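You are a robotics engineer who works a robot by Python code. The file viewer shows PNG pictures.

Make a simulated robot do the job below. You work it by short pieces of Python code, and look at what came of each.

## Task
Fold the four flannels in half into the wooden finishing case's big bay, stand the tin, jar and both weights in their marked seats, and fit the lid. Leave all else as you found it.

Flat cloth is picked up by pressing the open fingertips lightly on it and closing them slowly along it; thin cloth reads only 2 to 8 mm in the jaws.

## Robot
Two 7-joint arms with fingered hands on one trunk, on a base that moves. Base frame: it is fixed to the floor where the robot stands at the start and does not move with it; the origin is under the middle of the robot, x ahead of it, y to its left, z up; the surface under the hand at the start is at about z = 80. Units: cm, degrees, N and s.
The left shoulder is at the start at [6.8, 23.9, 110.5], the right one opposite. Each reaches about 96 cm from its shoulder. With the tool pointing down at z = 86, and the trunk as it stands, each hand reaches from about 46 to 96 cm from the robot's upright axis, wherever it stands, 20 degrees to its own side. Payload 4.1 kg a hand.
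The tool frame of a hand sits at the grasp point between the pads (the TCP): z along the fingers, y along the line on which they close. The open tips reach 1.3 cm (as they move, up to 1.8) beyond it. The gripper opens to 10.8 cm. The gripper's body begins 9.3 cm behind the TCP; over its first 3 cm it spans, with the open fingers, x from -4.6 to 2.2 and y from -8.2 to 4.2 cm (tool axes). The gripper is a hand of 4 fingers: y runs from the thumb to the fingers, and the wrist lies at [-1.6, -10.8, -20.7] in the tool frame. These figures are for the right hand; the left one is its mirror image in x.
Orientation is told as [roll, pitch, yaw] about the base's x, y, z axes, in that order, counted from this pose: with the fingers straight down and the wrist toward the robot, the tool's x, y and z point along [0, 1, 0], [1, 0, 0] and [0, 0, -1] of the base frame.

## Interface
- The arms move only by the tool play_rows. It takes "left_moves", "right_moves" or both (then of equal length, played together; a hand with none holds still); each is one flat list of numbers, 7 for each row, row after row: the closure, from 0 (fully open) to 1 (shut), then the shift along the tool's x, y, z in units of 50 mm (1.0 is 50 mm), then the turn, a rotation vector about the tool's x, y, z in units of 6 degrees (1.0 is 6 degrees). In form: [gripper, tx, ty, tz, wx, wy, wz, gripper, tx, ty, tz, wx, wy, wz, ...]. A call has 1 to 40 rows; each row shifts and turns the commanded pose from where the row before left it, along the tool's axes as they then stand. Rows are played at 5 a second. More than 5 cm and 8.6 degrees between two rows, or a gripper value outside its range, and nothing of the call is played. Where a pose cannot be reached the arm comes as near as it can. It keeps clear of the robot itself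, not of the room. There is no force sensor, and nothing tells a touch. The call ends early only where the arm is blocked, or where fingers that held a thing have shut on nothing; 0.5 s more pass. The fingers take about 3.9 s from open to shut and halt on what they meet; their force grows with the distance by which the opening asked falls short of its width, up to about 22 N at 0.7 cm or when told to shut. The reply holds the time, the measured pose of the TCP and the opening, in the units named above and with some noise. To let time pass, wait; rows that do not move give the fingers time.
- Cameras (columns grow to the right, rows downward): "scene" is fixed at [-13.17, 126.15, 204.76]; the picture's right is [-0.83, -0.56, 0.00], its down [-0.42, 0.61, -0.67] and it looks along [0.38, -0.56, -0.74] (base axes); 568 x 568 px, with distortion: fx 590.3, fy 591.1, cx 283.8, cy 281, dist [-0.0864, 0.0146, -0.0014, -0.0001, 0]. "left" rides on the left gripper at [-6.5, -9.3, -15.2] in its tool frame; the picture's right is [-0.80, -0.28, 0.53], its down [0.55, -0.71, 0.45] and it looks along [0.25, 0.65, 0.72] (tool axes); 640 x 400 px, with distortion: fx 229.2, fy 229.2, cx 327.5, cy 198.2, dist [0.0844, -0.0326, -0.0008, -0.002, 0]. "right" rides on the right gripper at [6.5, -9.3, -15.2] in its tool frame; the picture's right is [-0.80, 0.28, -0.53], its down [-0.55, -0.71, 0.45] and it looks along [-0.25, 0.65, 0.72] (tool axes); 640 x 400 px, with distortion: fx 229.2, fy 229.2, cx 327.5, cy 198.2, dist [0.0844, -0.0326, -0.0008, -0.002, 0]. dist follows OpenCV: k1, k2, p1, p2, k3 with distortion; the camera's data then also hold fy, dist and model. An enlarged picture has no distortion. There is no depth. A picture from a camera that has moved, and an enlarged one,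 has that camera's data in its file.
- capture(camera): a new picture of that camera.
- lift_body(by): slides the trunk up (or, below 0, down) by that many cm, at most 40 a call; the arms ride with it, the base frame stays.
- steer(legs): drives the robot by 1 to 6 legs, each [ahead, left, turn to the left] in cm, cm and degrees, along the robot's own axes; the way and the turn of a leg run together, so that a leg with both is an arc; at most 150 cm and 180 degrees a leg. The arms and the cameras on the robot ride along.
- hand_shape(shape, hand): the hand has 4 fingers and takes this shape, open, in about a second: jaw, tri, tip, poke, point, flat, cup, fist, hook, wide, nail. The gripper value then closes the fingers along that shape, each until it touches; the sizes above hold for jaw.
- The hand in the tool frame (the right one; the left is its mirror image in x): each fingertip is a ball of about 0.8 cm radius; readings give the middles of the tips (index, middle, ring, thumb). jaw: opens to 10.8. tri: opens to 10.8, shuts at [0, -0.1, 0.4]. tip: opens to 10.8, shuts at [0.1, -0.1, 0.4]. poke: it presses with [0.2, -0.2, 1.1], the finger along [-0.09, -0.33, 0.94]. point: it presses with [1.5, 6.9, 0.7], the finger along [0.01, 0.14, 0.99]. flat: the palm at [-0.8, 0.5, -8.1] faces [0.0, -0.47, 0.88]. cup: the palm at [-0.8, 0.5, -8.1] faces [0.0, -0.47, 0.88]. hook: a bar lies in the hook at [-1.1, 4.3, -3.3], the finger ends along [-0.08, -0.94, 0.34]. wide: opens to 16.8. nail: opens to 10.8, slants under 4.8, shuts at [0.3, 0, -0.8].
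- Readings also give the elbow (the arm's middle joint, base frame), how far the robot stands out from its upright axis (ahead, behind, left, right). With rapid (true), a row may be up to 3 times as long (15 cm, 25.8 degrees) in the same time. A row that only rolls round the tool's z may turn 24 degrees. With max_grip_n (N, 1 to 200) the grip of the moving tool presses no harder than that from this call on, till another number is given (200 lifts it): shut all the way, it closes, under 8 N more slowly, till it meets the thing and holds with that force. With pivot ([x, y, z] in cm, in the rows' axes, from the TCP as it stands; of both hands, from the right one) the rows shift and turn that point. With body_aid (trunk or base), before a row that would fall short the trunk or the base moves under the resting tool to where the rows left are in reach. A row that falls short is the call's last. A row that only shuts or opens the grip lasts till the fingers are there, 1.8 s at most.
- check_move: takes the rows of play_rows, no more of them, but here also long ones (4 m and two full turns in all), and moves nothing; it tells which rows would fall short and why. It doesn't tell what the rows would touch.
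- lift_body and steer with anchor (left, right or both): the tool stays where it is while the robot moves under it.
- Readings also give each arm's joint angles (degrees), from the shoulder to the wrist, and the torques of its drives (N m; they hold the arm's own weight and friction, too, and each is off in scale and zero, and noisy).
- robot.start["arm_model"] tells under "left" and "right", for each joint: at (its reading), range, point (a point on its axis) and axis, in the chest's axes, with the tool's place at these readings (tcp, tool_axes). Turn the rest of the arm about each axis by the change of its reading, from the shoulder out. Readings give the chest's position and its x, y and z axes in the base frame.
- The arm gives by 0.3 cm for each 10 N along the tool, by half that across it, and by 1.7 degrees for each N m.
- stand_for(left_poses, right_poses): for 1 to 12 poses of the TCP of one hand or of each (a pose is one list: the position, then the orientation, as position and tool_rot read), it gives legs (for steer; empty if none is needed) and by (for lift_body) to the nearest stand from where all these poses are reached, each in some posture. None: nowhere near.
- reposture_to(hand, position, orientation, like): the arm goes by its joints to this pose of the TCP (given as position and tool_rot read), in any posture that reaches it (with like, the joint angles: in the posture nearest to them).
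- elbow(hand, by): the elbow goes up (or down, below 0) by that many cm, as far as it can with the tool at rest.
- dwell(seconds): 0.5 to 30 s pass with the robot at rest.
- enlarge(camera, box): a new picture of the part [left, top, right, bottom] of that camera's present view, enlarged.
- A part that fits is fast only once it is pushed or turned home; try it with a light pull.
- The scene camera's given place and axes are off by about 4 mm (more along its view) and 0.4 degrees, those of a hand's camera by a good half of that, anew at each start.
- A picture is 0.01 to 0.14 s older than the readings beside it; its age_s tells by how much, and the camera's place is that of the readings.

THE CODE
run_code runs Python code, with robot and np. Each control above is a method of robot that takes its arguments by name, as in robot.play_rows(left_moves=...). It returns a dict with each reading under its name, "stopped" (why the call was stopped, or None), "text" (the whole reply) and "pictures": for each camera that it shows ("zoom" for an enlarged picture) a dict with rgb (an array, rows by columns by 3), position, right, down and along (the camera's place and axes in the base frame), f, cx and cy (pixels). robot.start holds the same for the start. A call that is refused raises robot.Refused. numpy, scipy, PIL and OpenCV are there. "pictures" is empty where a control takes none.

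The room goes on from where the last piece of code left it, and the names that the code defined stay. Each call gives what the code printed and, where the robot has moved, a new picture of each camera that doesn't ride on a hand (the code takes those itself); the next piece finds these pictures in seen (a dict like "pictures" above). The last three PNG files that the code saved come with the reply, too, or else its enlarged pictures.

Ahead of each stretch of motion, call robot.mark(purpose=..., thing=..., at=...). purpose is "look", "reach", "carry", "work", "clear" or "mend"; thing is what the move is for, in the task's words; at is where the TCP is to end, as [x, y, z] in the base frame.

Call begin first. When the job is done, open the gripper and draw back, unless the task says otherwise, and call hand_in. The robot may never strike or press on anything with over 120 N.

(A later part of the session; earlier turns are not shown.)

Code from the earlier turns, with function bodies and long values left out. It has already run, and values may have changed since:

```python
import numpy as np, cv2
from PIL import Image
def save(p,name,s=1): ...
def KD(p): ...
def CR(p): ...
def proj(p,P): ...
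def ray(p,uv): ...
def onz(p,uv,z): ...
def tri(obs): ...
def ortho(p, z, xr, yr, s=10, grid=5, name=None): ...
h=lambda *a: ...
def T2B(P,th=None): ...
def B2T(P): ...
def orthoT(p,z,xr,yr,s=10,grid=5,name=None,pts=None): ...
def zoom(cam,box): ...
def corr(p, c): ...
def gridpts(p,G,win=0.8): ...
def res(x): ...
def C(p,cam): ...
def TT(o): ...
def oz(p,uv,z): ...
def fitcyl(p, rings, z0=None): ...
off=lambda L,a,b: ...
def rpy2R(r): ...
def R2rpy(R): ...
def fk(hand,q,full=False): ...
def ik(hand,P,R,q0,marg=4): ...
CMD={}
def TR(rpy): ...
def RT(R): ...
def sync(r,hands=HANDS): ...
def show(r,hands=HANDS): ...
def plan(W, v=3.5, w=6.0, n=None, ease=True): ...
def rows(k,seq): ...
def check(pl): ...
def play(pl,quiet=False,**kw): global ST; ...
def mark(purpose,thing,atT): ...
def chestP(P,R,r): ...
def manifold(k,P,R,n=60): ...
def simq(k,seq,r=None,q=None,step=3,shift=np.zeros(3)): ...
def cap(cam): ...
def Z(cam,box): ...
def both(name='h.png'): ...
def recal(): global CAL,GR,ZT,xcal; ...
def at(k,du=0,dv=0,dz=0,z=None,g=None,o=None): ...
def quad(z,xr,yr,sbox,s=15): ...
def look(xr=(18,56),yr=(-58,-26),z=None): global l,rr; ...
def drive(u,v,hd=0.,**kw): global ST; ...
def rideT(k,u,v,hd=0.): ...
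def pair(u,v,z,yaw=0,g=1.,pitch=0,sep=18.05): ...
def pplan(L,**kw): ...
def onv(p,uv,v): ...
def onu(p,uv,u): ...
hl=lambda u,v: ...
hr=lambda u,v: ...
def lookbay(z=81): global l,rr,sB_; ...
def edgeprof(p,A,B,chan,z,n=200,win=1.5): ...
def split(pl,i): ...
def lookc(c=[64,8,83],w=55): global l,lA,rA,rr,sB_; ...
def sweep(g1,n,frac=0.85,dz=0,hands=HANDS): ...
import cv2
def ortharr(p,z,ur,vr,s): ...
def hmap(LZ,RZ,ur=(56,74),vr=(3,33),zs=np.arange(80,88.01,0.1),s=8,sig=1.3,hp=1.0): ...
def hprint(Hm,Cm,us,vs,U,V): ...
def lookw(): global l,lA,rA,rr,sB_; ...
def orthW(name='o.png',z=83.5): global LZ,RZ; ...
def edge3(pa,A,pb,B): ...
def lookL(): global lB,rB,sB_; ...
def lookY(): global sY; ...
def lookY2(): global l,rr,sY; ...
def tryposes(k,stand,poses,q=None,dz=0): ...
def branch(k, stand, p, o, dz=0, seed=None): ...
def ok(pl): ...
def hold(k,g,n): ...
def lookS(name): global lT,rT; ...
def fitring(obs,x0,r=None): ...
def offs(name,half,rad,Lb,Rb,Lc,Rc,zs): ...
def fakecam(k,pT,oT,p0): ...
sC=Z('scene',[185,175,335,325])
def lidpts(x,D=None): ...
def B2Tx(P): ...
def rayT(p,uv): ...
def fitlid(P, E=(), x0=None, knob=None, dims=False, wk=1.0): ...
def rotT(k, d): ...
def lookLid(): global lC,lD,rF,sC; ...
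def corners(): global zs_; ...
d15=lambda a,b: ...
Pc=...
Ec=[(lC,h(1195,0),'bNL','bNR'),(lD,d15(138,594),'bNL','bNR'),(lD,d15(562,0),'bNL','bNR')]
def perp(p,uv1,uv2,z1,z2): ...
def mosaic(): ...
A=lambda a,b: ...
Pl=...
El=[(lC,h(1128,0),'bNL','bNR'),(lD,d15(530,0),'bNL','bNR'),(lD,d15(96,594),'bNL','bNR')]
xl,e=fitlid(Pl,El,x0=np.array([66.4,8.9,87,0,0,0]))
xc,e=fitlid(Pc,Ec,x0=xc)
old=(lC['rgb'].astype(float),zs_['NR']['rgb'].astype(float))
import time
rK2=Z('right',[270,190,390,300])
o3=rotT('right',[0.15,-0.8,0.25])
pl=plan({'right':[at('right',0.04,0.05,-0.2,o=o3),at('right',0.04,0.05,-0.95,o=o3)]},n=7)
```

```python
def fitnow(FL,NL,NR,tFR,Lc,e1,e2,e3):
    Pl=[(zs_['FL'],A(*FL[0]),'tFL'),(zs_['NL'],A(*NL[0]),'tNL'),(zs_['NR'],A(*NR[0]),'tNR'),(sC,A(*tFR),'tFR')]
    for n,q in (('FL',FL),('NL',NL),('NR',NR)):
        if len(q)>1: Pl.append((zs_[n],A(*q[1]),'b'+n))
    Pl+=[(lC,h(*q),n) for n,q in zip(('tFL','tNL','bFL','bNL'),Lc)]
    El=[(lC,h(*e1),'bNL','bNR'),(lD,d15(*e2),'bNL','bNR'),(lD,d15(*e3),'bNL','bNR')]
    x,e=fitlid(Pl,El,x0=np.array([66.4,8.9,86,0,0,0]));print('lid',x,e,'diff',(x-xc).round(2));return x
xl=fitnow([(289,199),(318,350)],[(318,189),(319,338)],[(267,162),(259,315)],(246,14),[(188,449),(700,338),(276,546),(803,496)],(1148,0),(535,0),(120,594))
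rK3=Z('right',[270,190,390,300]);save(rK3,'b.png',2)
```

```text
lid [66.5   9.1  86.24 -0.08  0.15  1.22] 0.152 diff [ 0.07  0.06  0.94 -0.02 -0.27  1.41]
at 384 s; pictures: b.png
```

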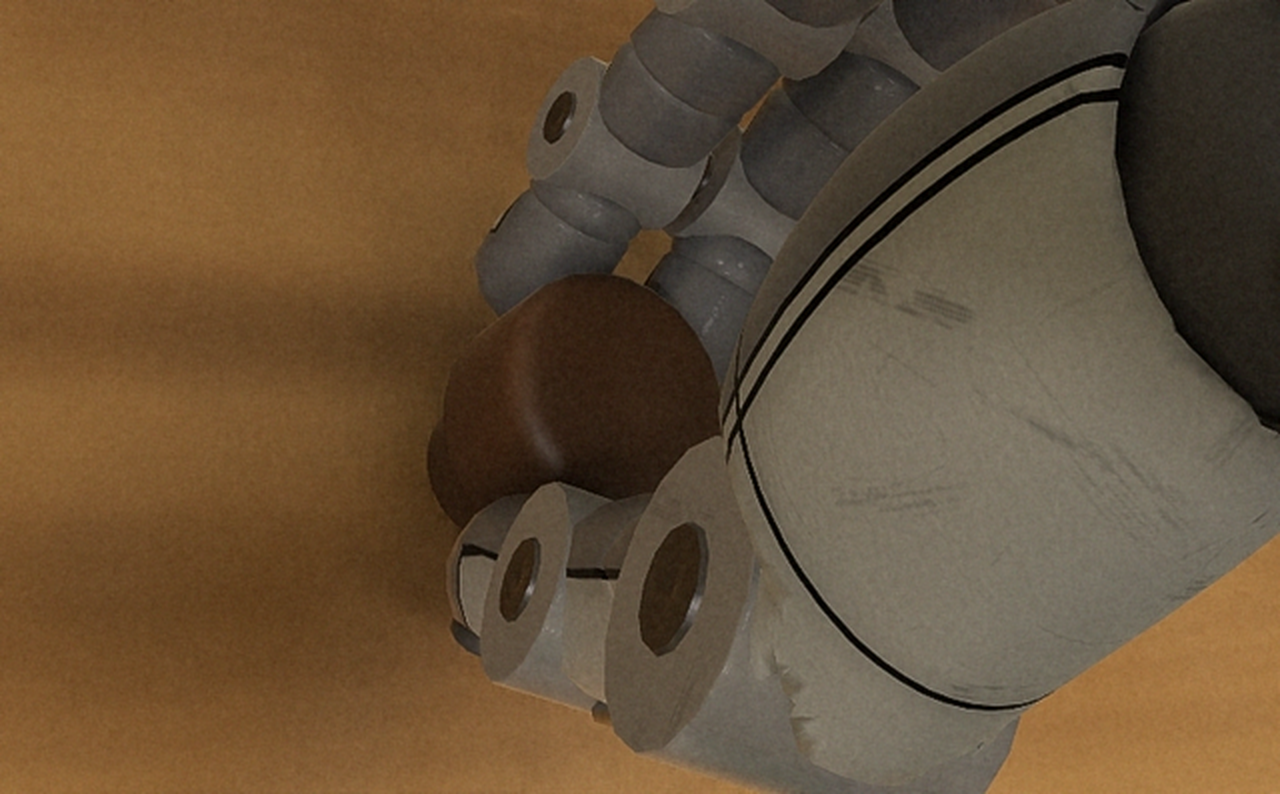

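```python
mark('work','lid',[66.45,8.95,91.7])
o4=rotT('right',[0,0,-1.6])
pl=plan({'right':[at('right',-0.03,-0.03,0.55)]},n=2,ease=False);play(pl,quiet=True)
pl=plan({'right':[at('right',0,0,0,o=o4)]},n=6,ease=False)
r=play(pl)
lookLid();corners();mosaic();save(lC,'a.png',2)
Image.fromarray(np.vstack([lD['rgb'],rF['rgb']])).resize((960,1195),Image.LANCZOS).save('h.png')
```

```text
t 386.4 stopped None base [-0.23 17.32] 0.18 chest z 110.36
right T [66.51  8.97 92.52] [  0.3   -1.2  -30.12] cmd [66.45  8.95 92.6 ] w 1.79 elbow [ 45.02 -18.51 116.2 ]
   q [88.0, 42.8, -72.1, 92.9, -122.5, 95.8, -83.9] tq [23.53, 8.61, 11.97, -2.43, -0.56, 0.15, 0.01]
   tips [[1.04, 1.26, 0.44], [-1.0, 1.41, 0.29], [-2.71, 0.87, 0.09], [-0.14, -2.14, 0.23]]
(397, 640, 3)
at 386 s; pictures: scene, m.png, a.png, h.png
```

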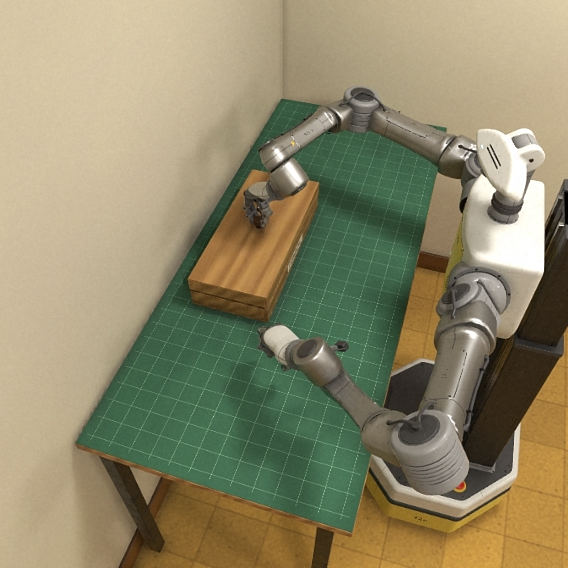

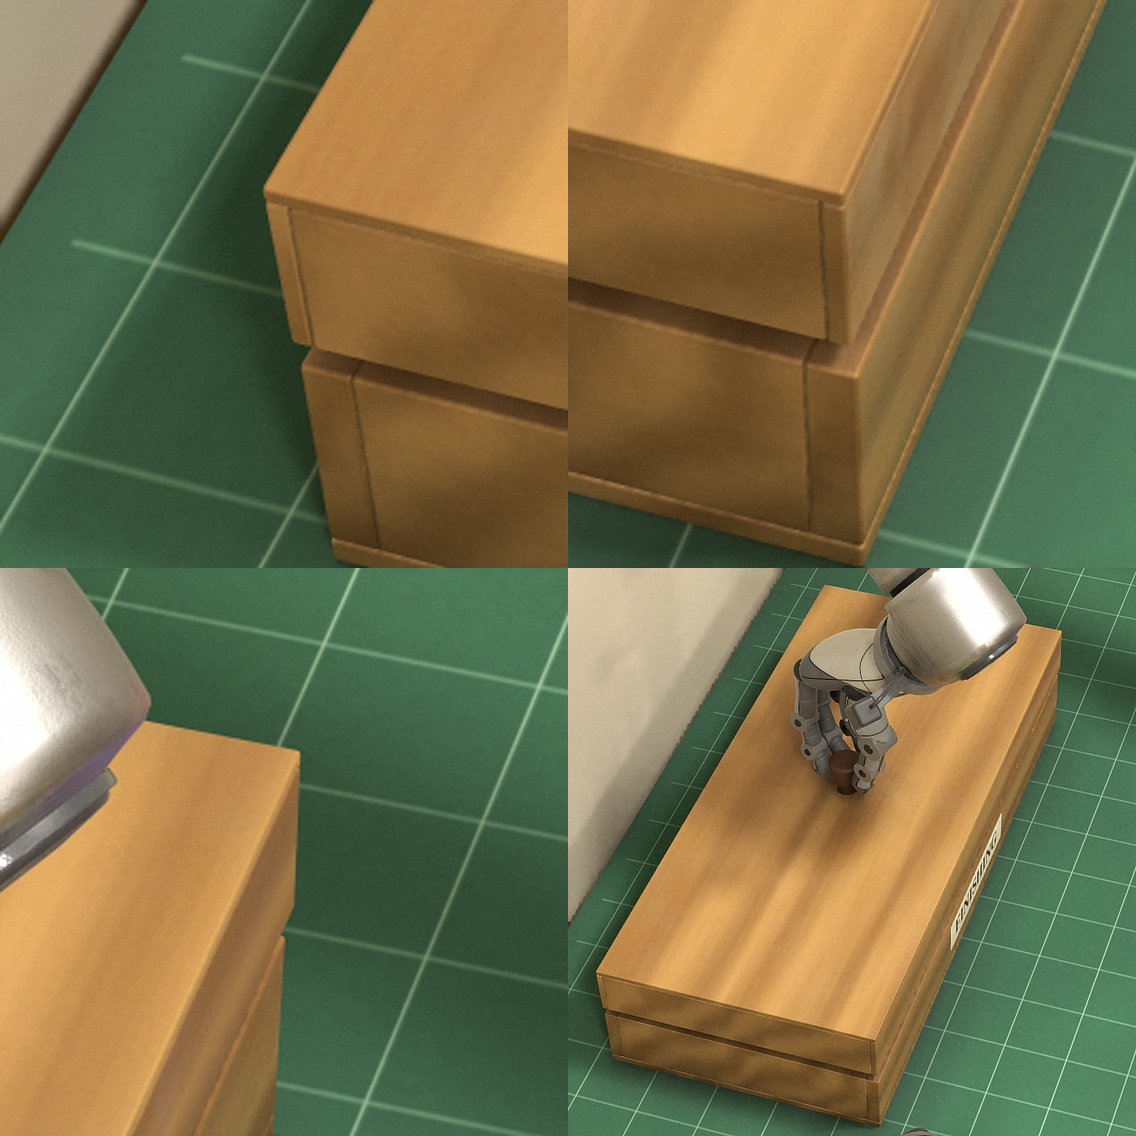

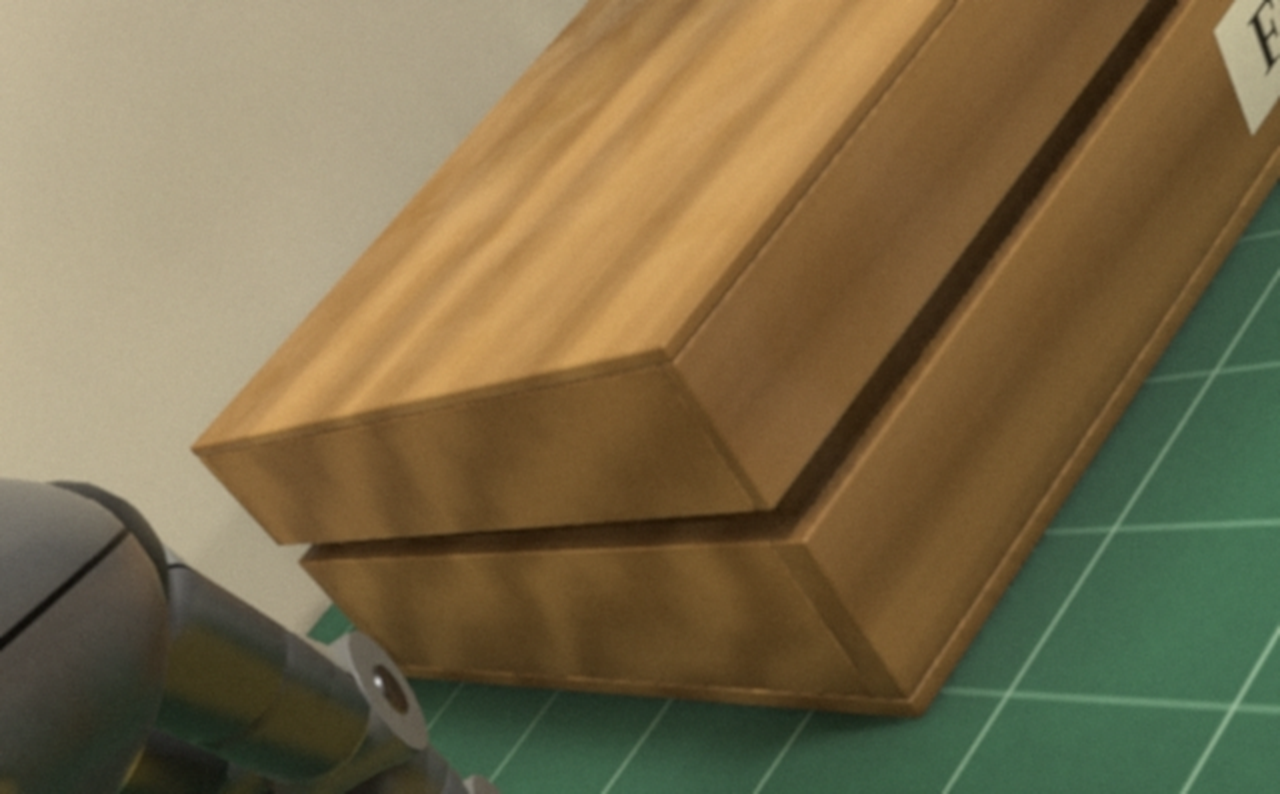

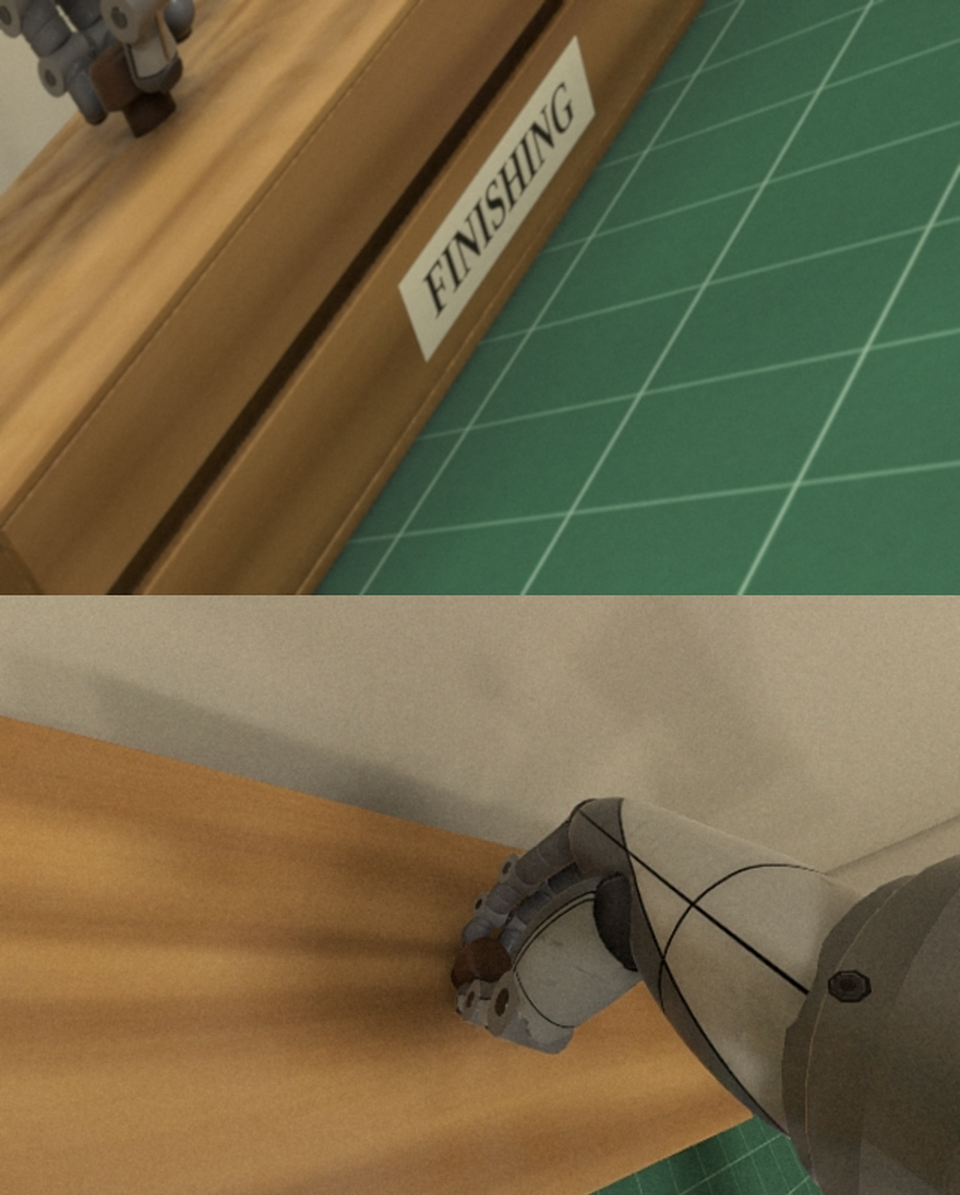

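```python
xl=fitnow([(263,188),(295,343)],[(274,195),(279,346)],[(300,183),(294,346)],(257,17),[(191,448),(668,351),(279,544),(775,510)],(1145,0),(543,0),(106,594))
```

```text
lid [66.36  9.13 86.03  0.09  0.84 -0.52] 0.152 diff [-0.07  0.09  0.73  0.15  0.42 -0.33]
at 386 s; pictures: none, as the robot has not moved
```

```python
o5=rotT('right',[0,0,0.2])
pl=plan({'right':[at('right',0.02,-0.03,-1.25,o=o5)]},n=7,ease=False)
r=play(pl)
lookLid();corners();mosaic();save(lC,'a.png',2)
Image.fromarray(np.vstack([lD['rgb'],rF['rgb']])).resize((960,1195),Image.LANCZOS).save('h.png')
```

```text
t 388.3 stopped None base [-0.23 17.32] 0.18 chest z 110.38
right T [66.55  8.92 91.69] [  0.4   -1.3  -30.02] cmd [66.47  8.92 91.35] w 1.82 elbow [ 45.12 -18.54 115.8 ]
   q [87.4, 42.6, -72.5, 92.9, -123.2, 95.1, -83.5] tq [19.75, 8.06, 8.46, -2.54, 0.25, 0.16, -0.14]
   tips [[0.8, 1.42, 0.43], [-0.99, 1.31, 0.29], [-2.71, 0.87, 0.09], [-0.16, -2.21, 0.23]]
(397, 640, 3)
at 388 s; pictures: scene, m.png, a.png, h.png
```

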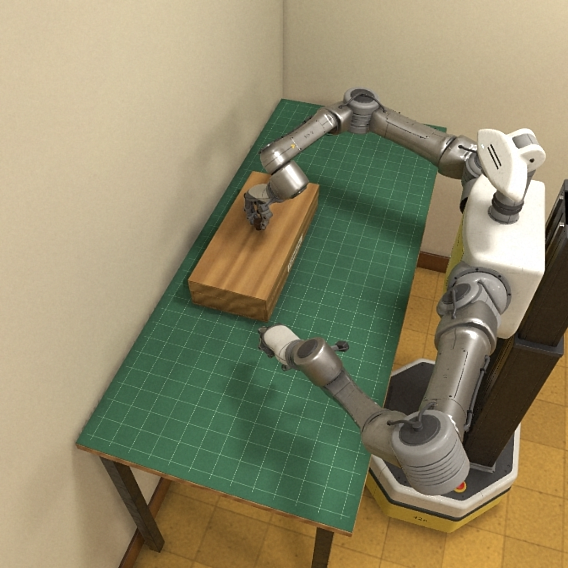

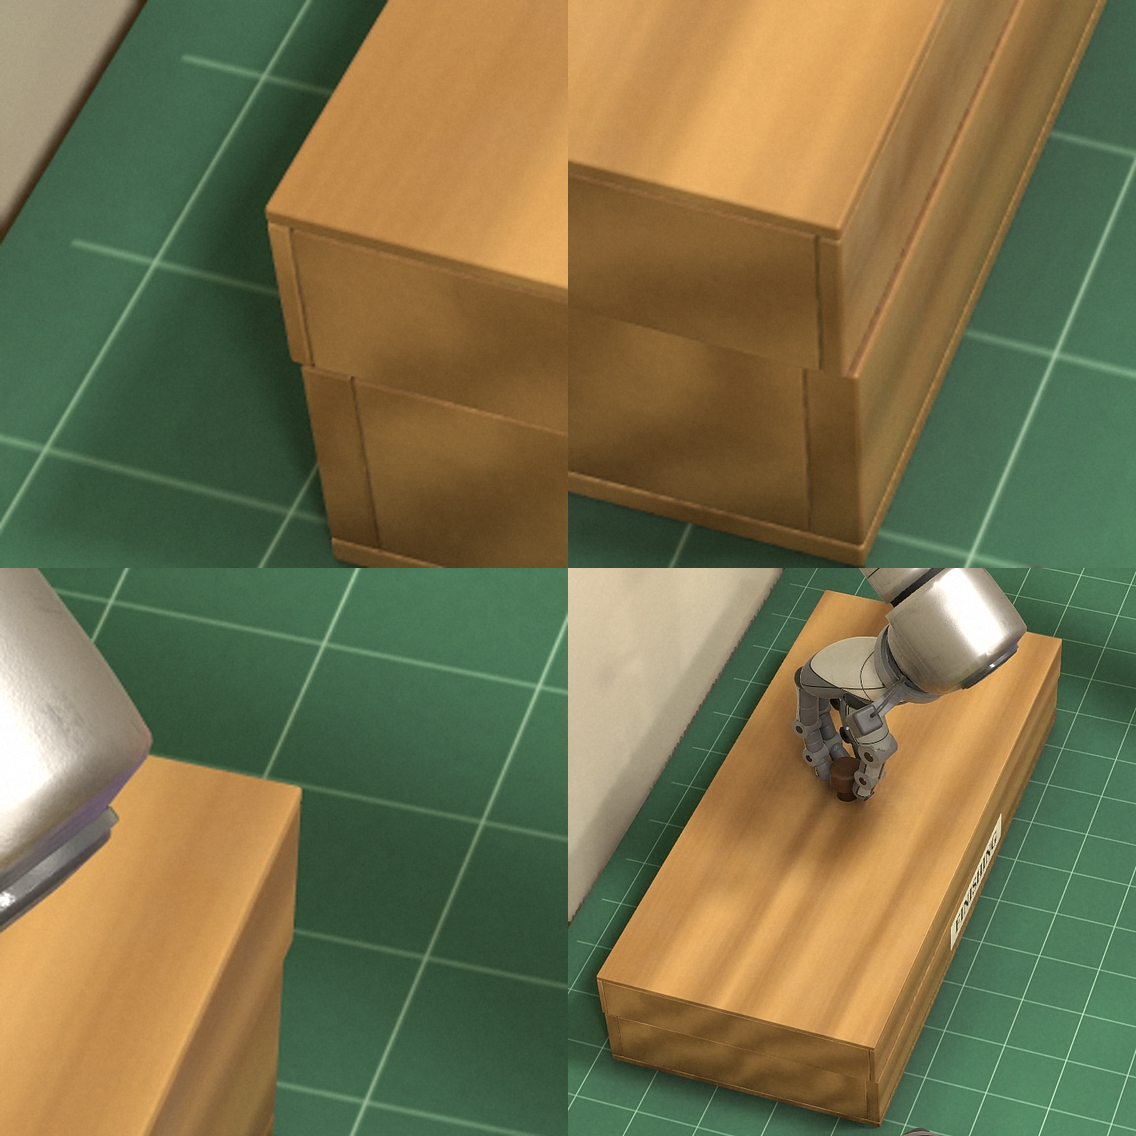

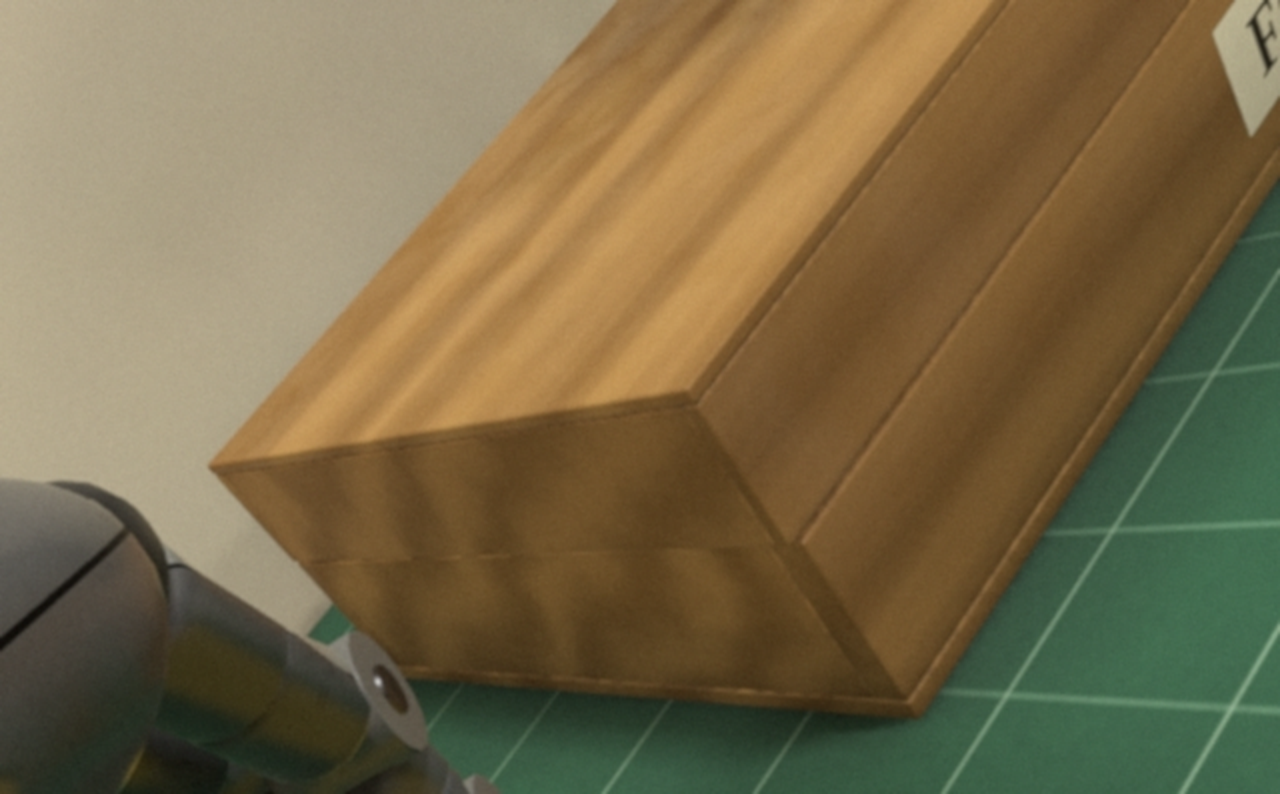

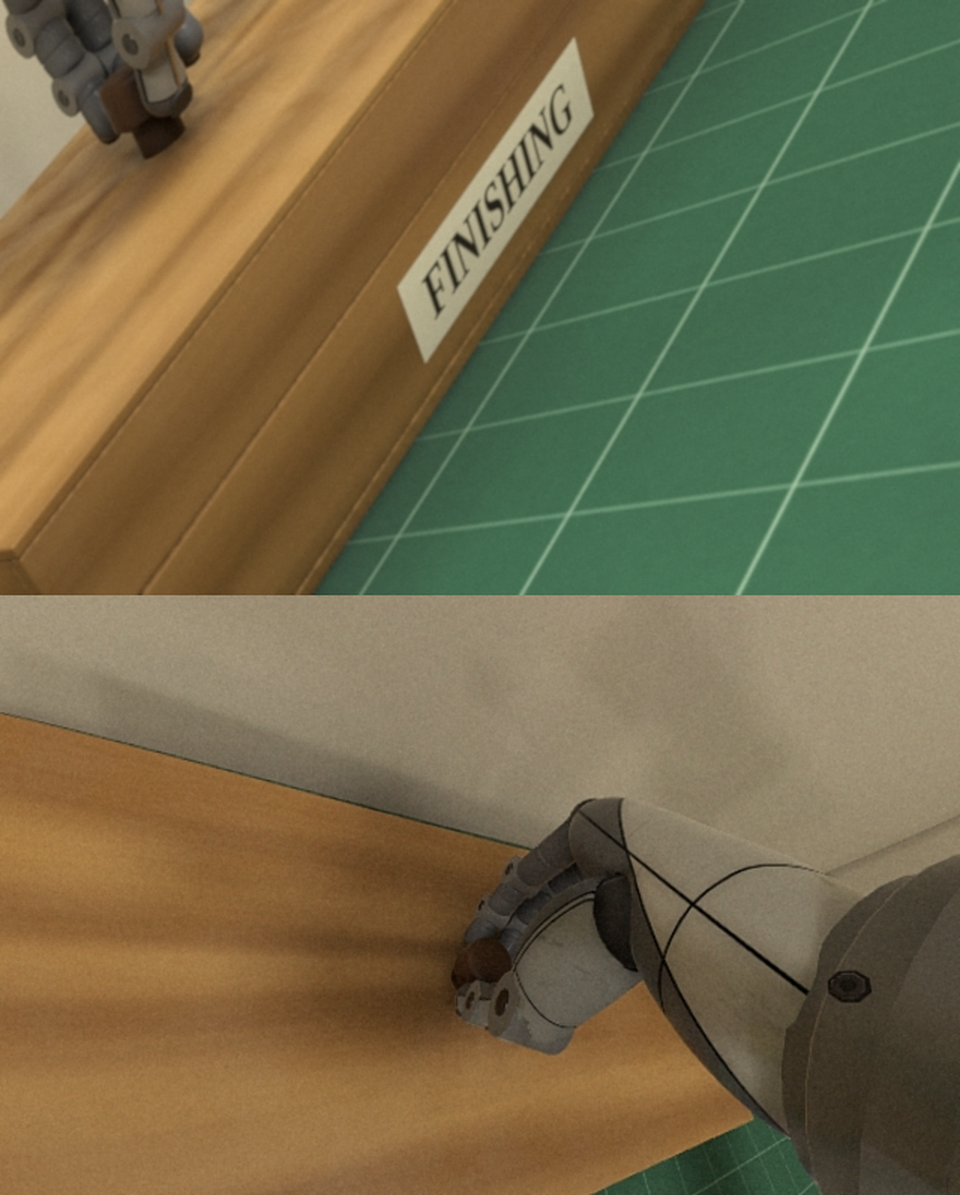

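```python
print(CMD)
lookLid();corners();mosaic();save(lC,'a.png',2)
```

```text
{'left': [array([32.68, 59.5 , 88.5 ]), array([[ 0.32,  0.91,  0.25],
       [ 0.95, -0.31, -0.08],
       [ 0.  ,  0.26, -0.97]]), 0.5], 'right': [array([61.33, 27.13, 91.35]), array([[ 0.24,  0.97,  0.03],
       [ 0.97, -0.24,  0.  ],
       [ 0.01,  0.03, -1.  ]]), 1.0]}
(397, 640, 3)
at 388 s; pictures: sNR.png, m.png, a.png
```

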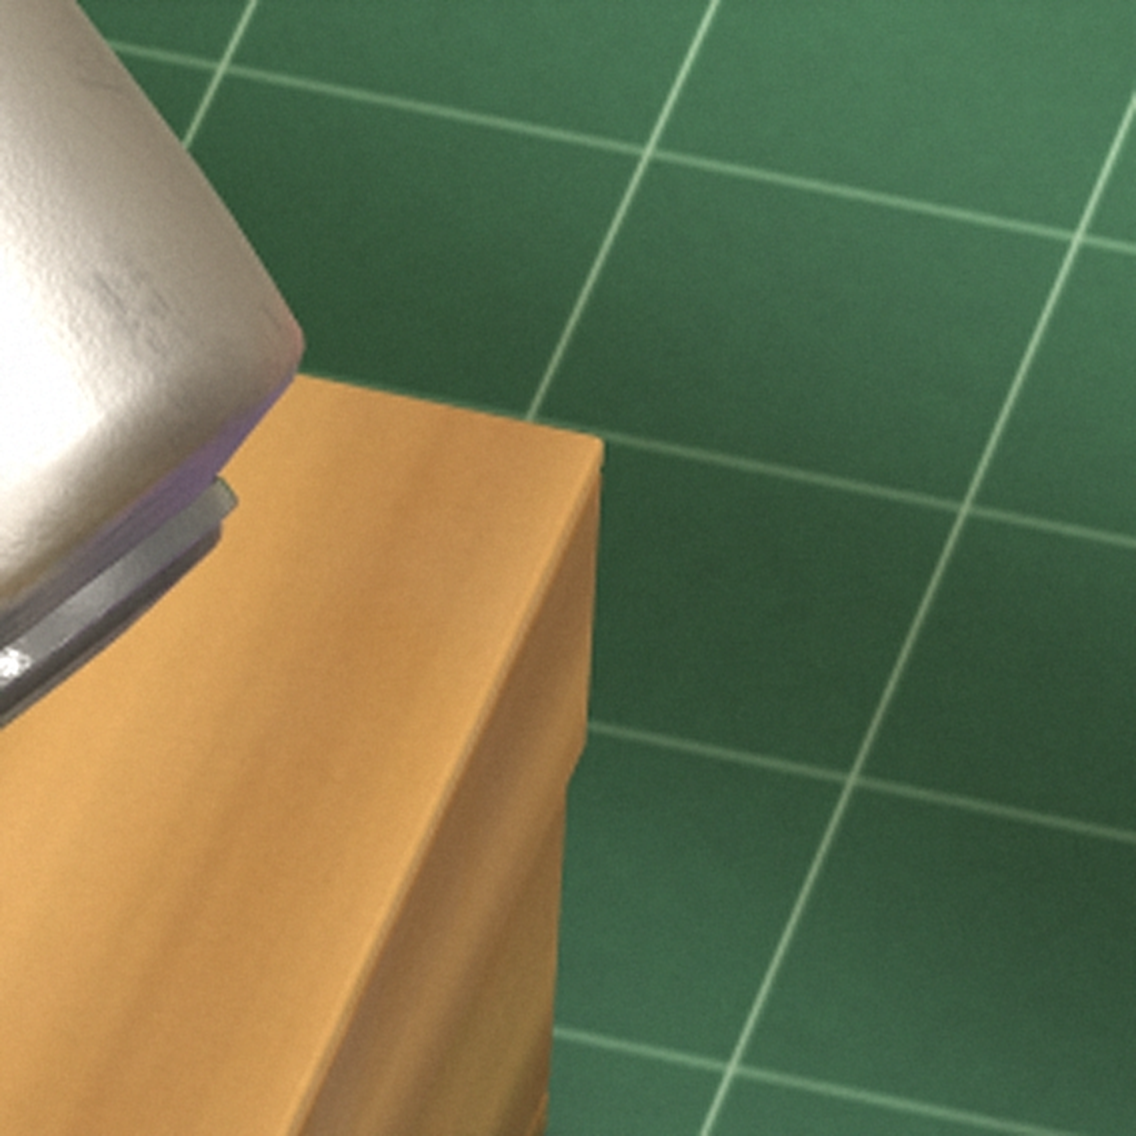

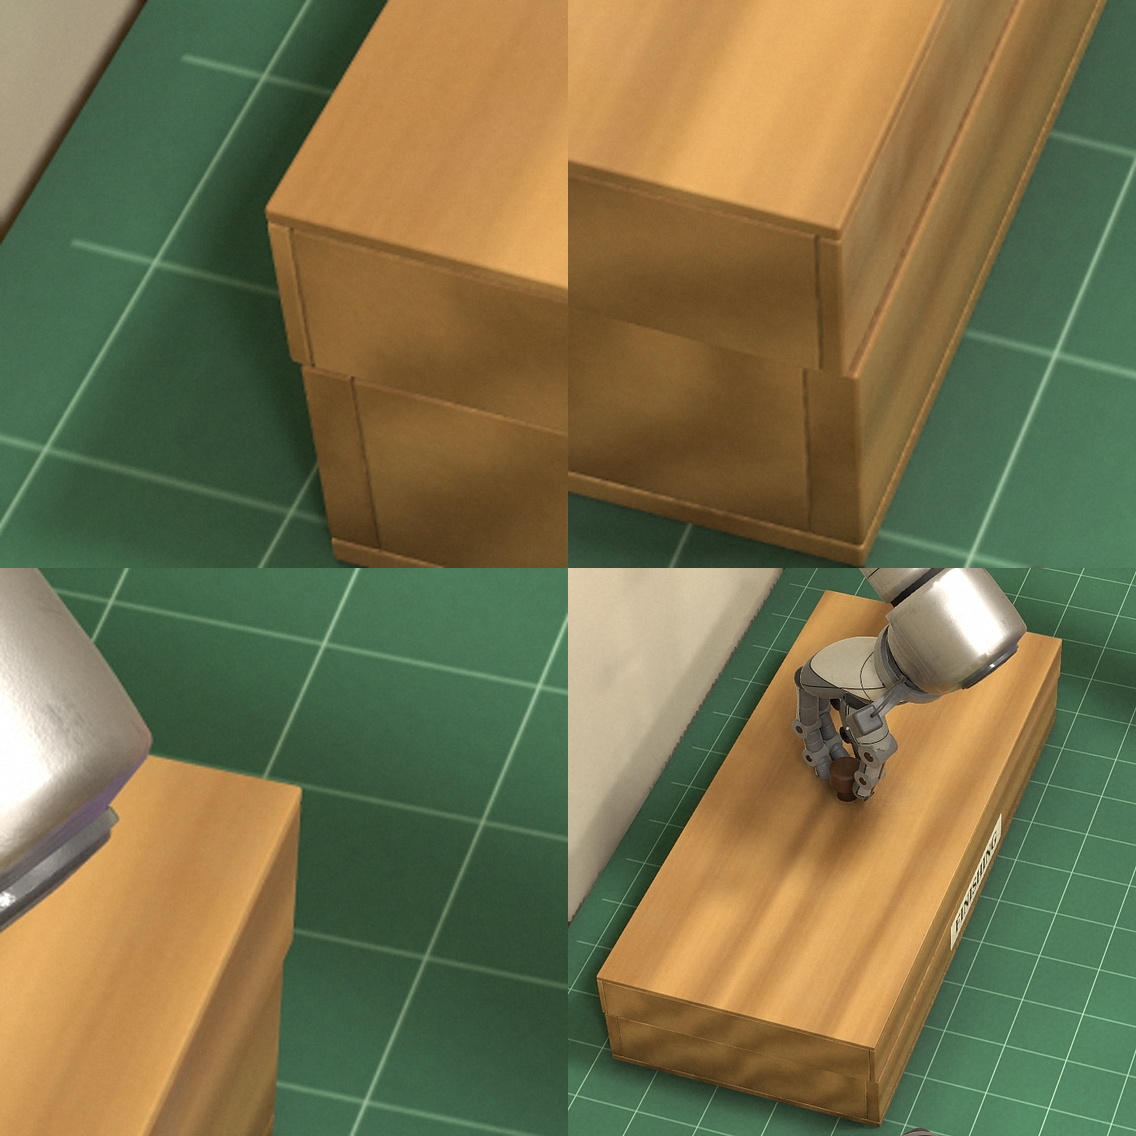

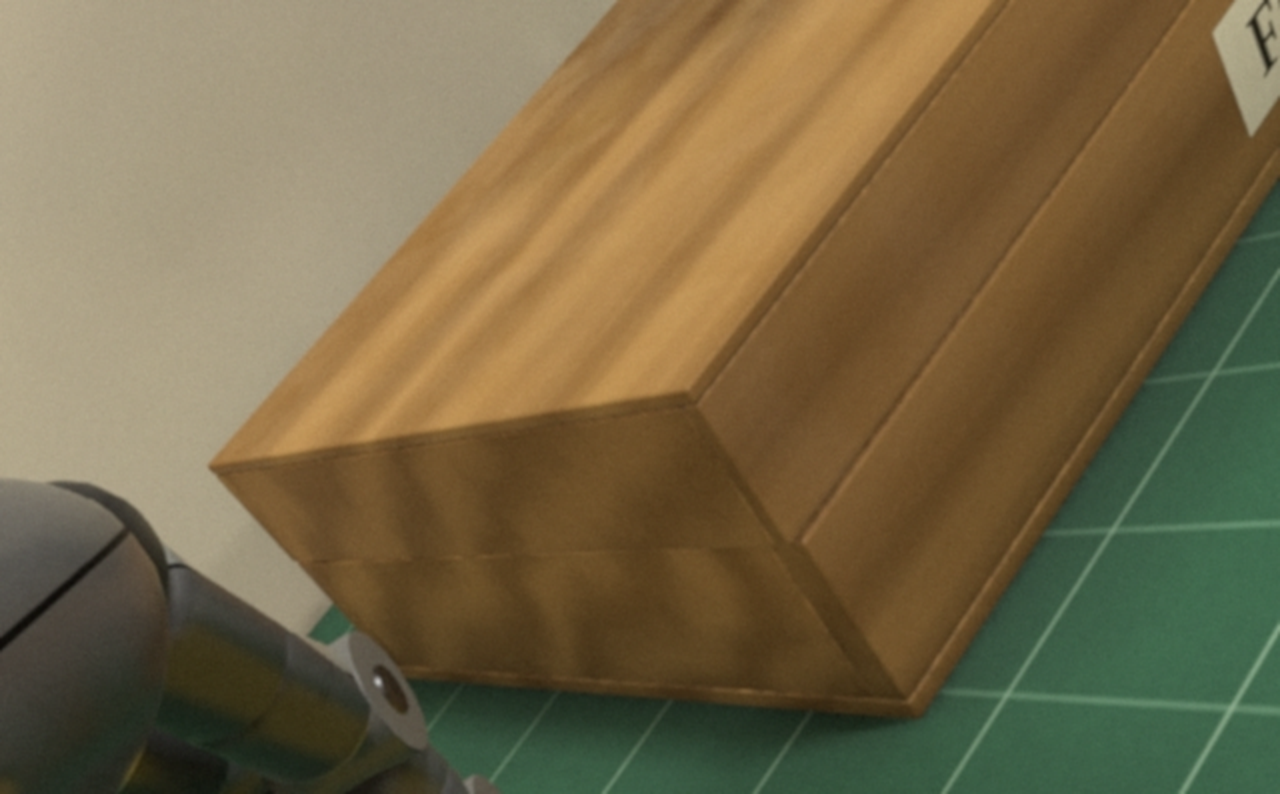

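```python
w=at('right',z=90.55)
mark('work','lid',w[0])
pl=plan({'right':[w]},n=4)
r=play(pl)
print(r['text'])
lookLid();corners();mosaic();save(lC,'a.png',2)
```

```text
t 389.6 stopped None base [-0.23 17.32] 0.18 chest z 110.39
right T [66.52  8.95 91.58] [  0.7   -1.6  -30.22] cmd [66.47  8.92 90.55] w 1.88 elbow [ 45.12 -18.54 115.6 ]
   q [87.2, 42.5, -72.6, 92.9, -123.6, 94.9, -83.1] tq [14.42, 2.59, 2.93, -0.87, 1.72, -0.07, -0.19]
   tips [[0.88, 1.43, 0.38], [-1.0, 1.41, 0.29], [-2.71, 0.87, 0.09], [-0.08, -2.15, 0.25]]
t: 389.6
left_position: [32.61, 59.57, 88.41]
left_tool_rot: [0.0, -14.8, -18.9]
left_width: 5.38
left_shape: tri
left_fingertips: [[-1.04, 3.46, 0.41], [1.04, 3.48, 0.31], [2.67, -0.66, -6.03], [0.34, -3.53, 0.29]]
left_joint angles: [48.6, 103.8, -80.8, 139.8, 11.0, -15.2, 72.9]
left_joint torques: [9.05, 10.34, 5.07, 1.91, -0.41, 0.26, -0.18]
left_elbow: [-10.1, 79.2, 119.3]
right_position: [61.37, 27.17, 91.58]
right_tool_rot: [0.7, -1.6, -14.0]
right_width: 1.88
right_shape: jaw
right_fingertips: [[0.88, 1.43, 0.38], [-1.0, 1.41, 0.29], [-2.71, 0.87, 0.09], [-0.08, -2.15, 0.25]]
right_joint angles: [87.2, 42.5, -72.6, 92.9, -123.6, 94.9, -83.1]
right_joint torques: [14.42, 2.59, 2.93, -0.87, 1.72, -0.07, -0.19]
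right_elbow: [48.5, -5.2, 115.6]
right joints allow a turn about the tool's z of: [290.0, -70.0]
trunk travel left (down, up): [-61.1, 32.9]
robot x, y, heading: [-5.06, 16.57, 16.4]
stands out: [71.0, 29.0, 69.0, 43.0]
chest position: [-5.0, 17.23, 110.39]
chest axes: [[0.9585, 0.2851, -0.0017], [-0.2851, 0.9585, -0.0013], [0.0012, 0.0018, 1.0]]
(397, 640, 3)
at 390 s; pictures: scene, sNR.png, m.png, a.png
```

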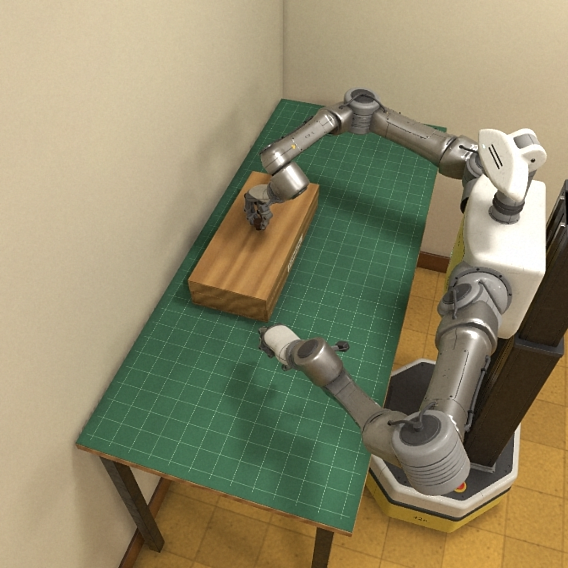

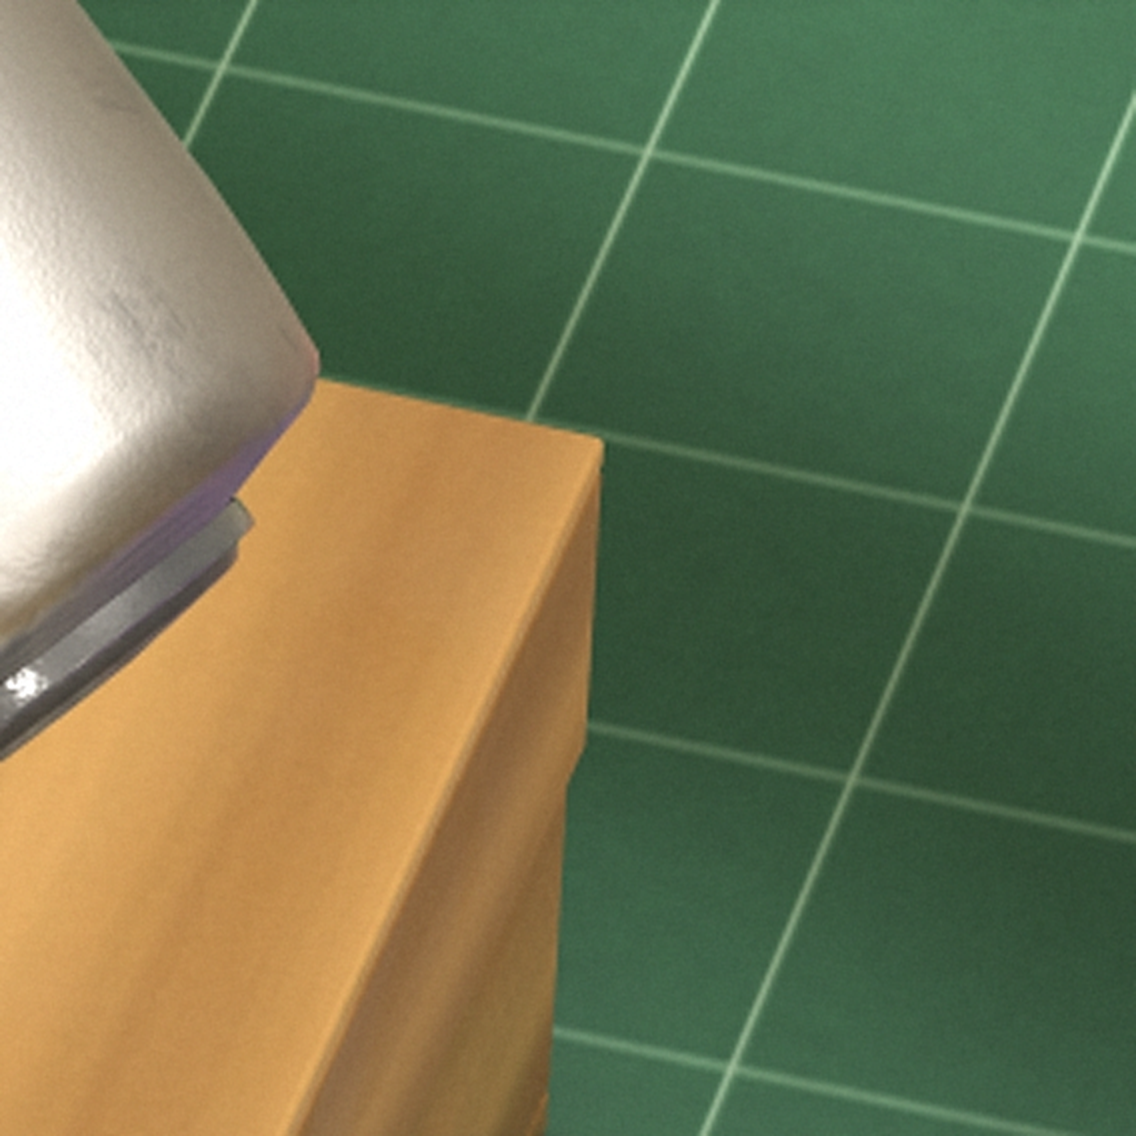

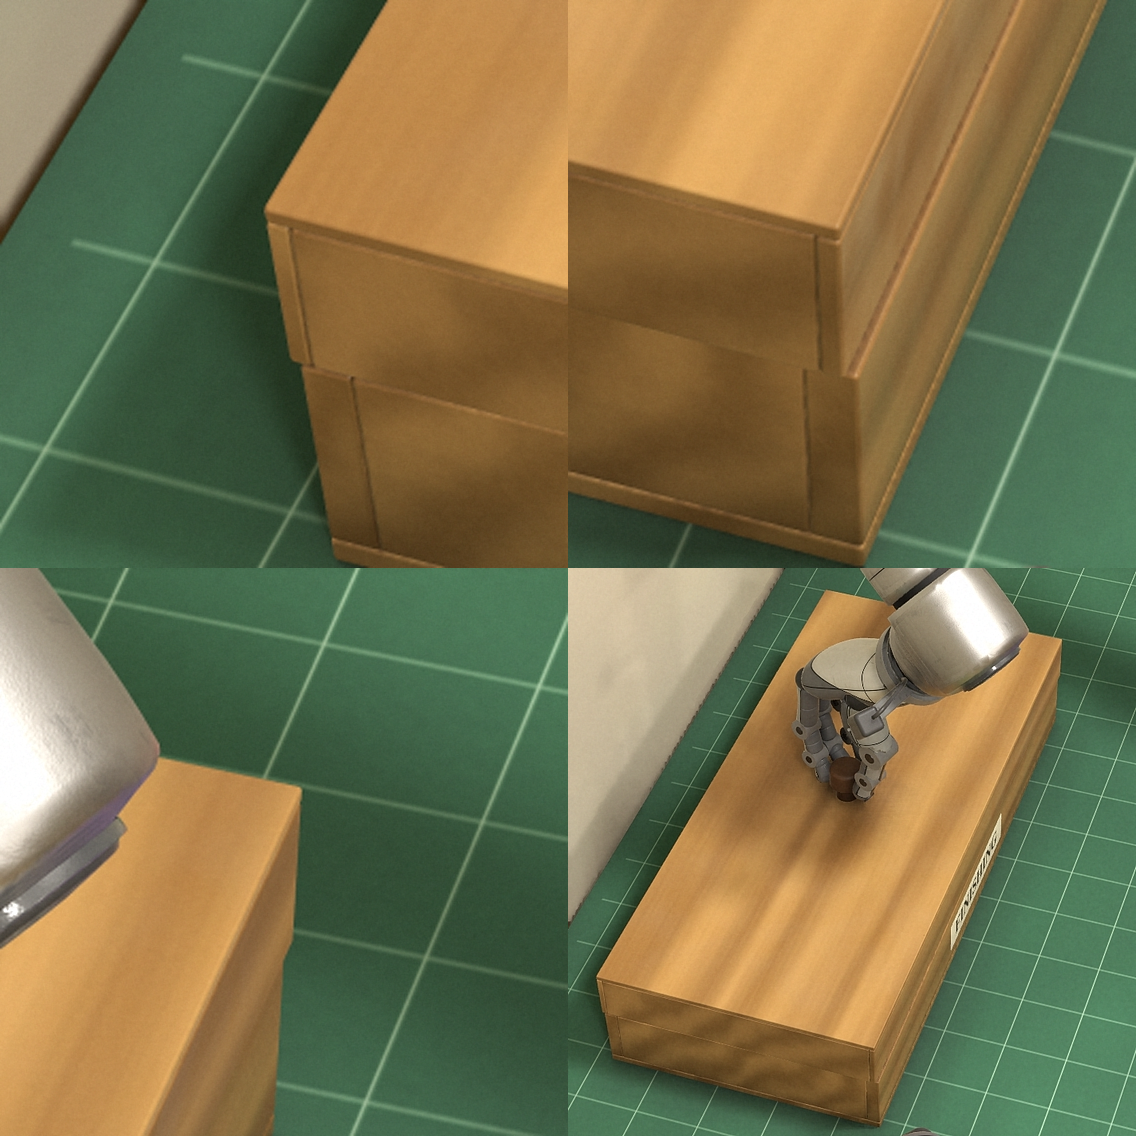

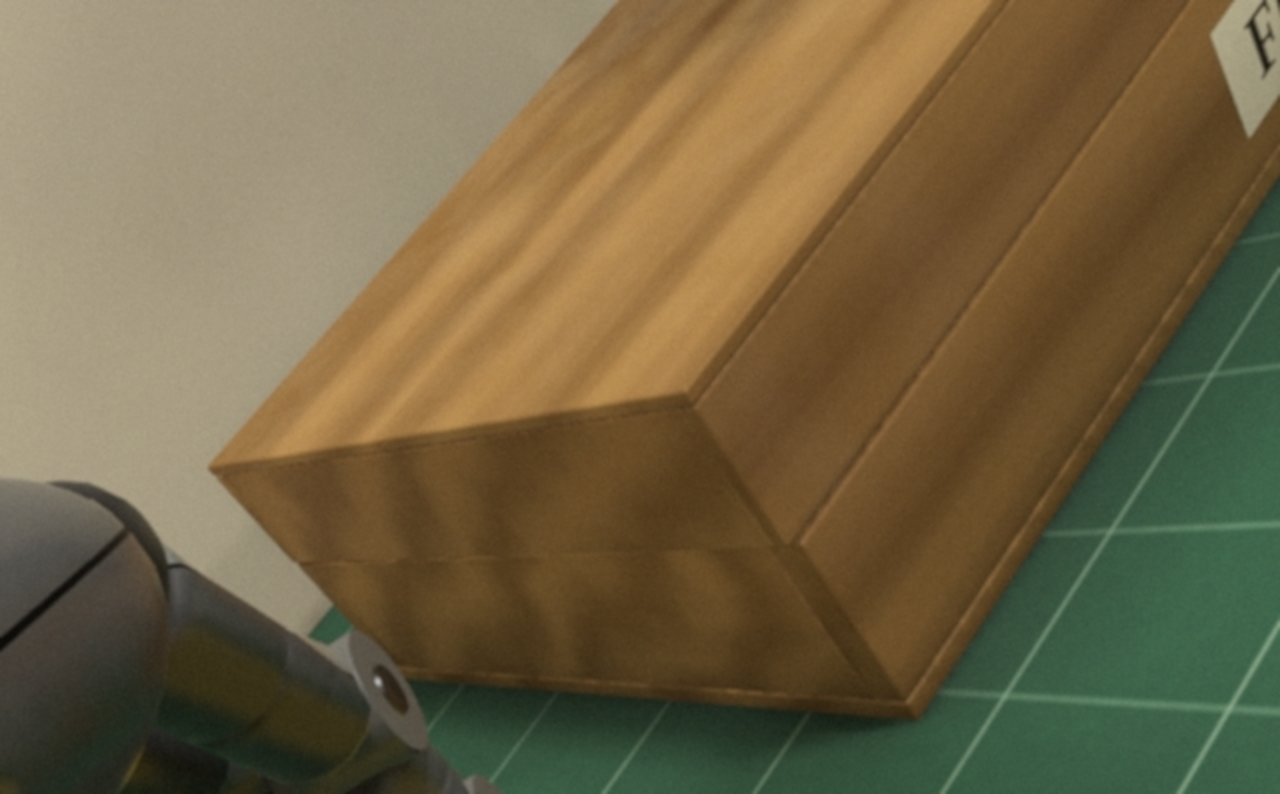

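```python
w=at('right',z=92.1,o=rotT('right',[0,0,0.5]))
mark('work','lid',w[0])
pl=plan({'right':[w]},n=5)
r=play(pl)
lookLid();corners();mosaic();save(lC,'a.png',2)
```

```text
t 391.1 stopped None base [-0.23 17.32] 0.18 chest z 110.37
right T [66.5   8.91 92.09] [  0.4   -1.5  -29.92] cmd [66.47  8.92 92.1 ] w 1.62 elbow [ 44.99 -18.61 116.1 ]
   q [87.8, 42.8, -72.5, 93.2, -122.9, 95.3, -83.5] tq [24.03, 8.07, 12.04, -2.99, -0.52, -0.04, -0.18]
   tips [[0.88, 1.43, 0.38], [-1.1, 1.36, 0.48], [-2.71, 0.87, 0.09], [-0.08, -2.15, 0.25]]
(397, 640, 3)
at 391 s; pictures: scene, sNR.png, m.png, a.png
```

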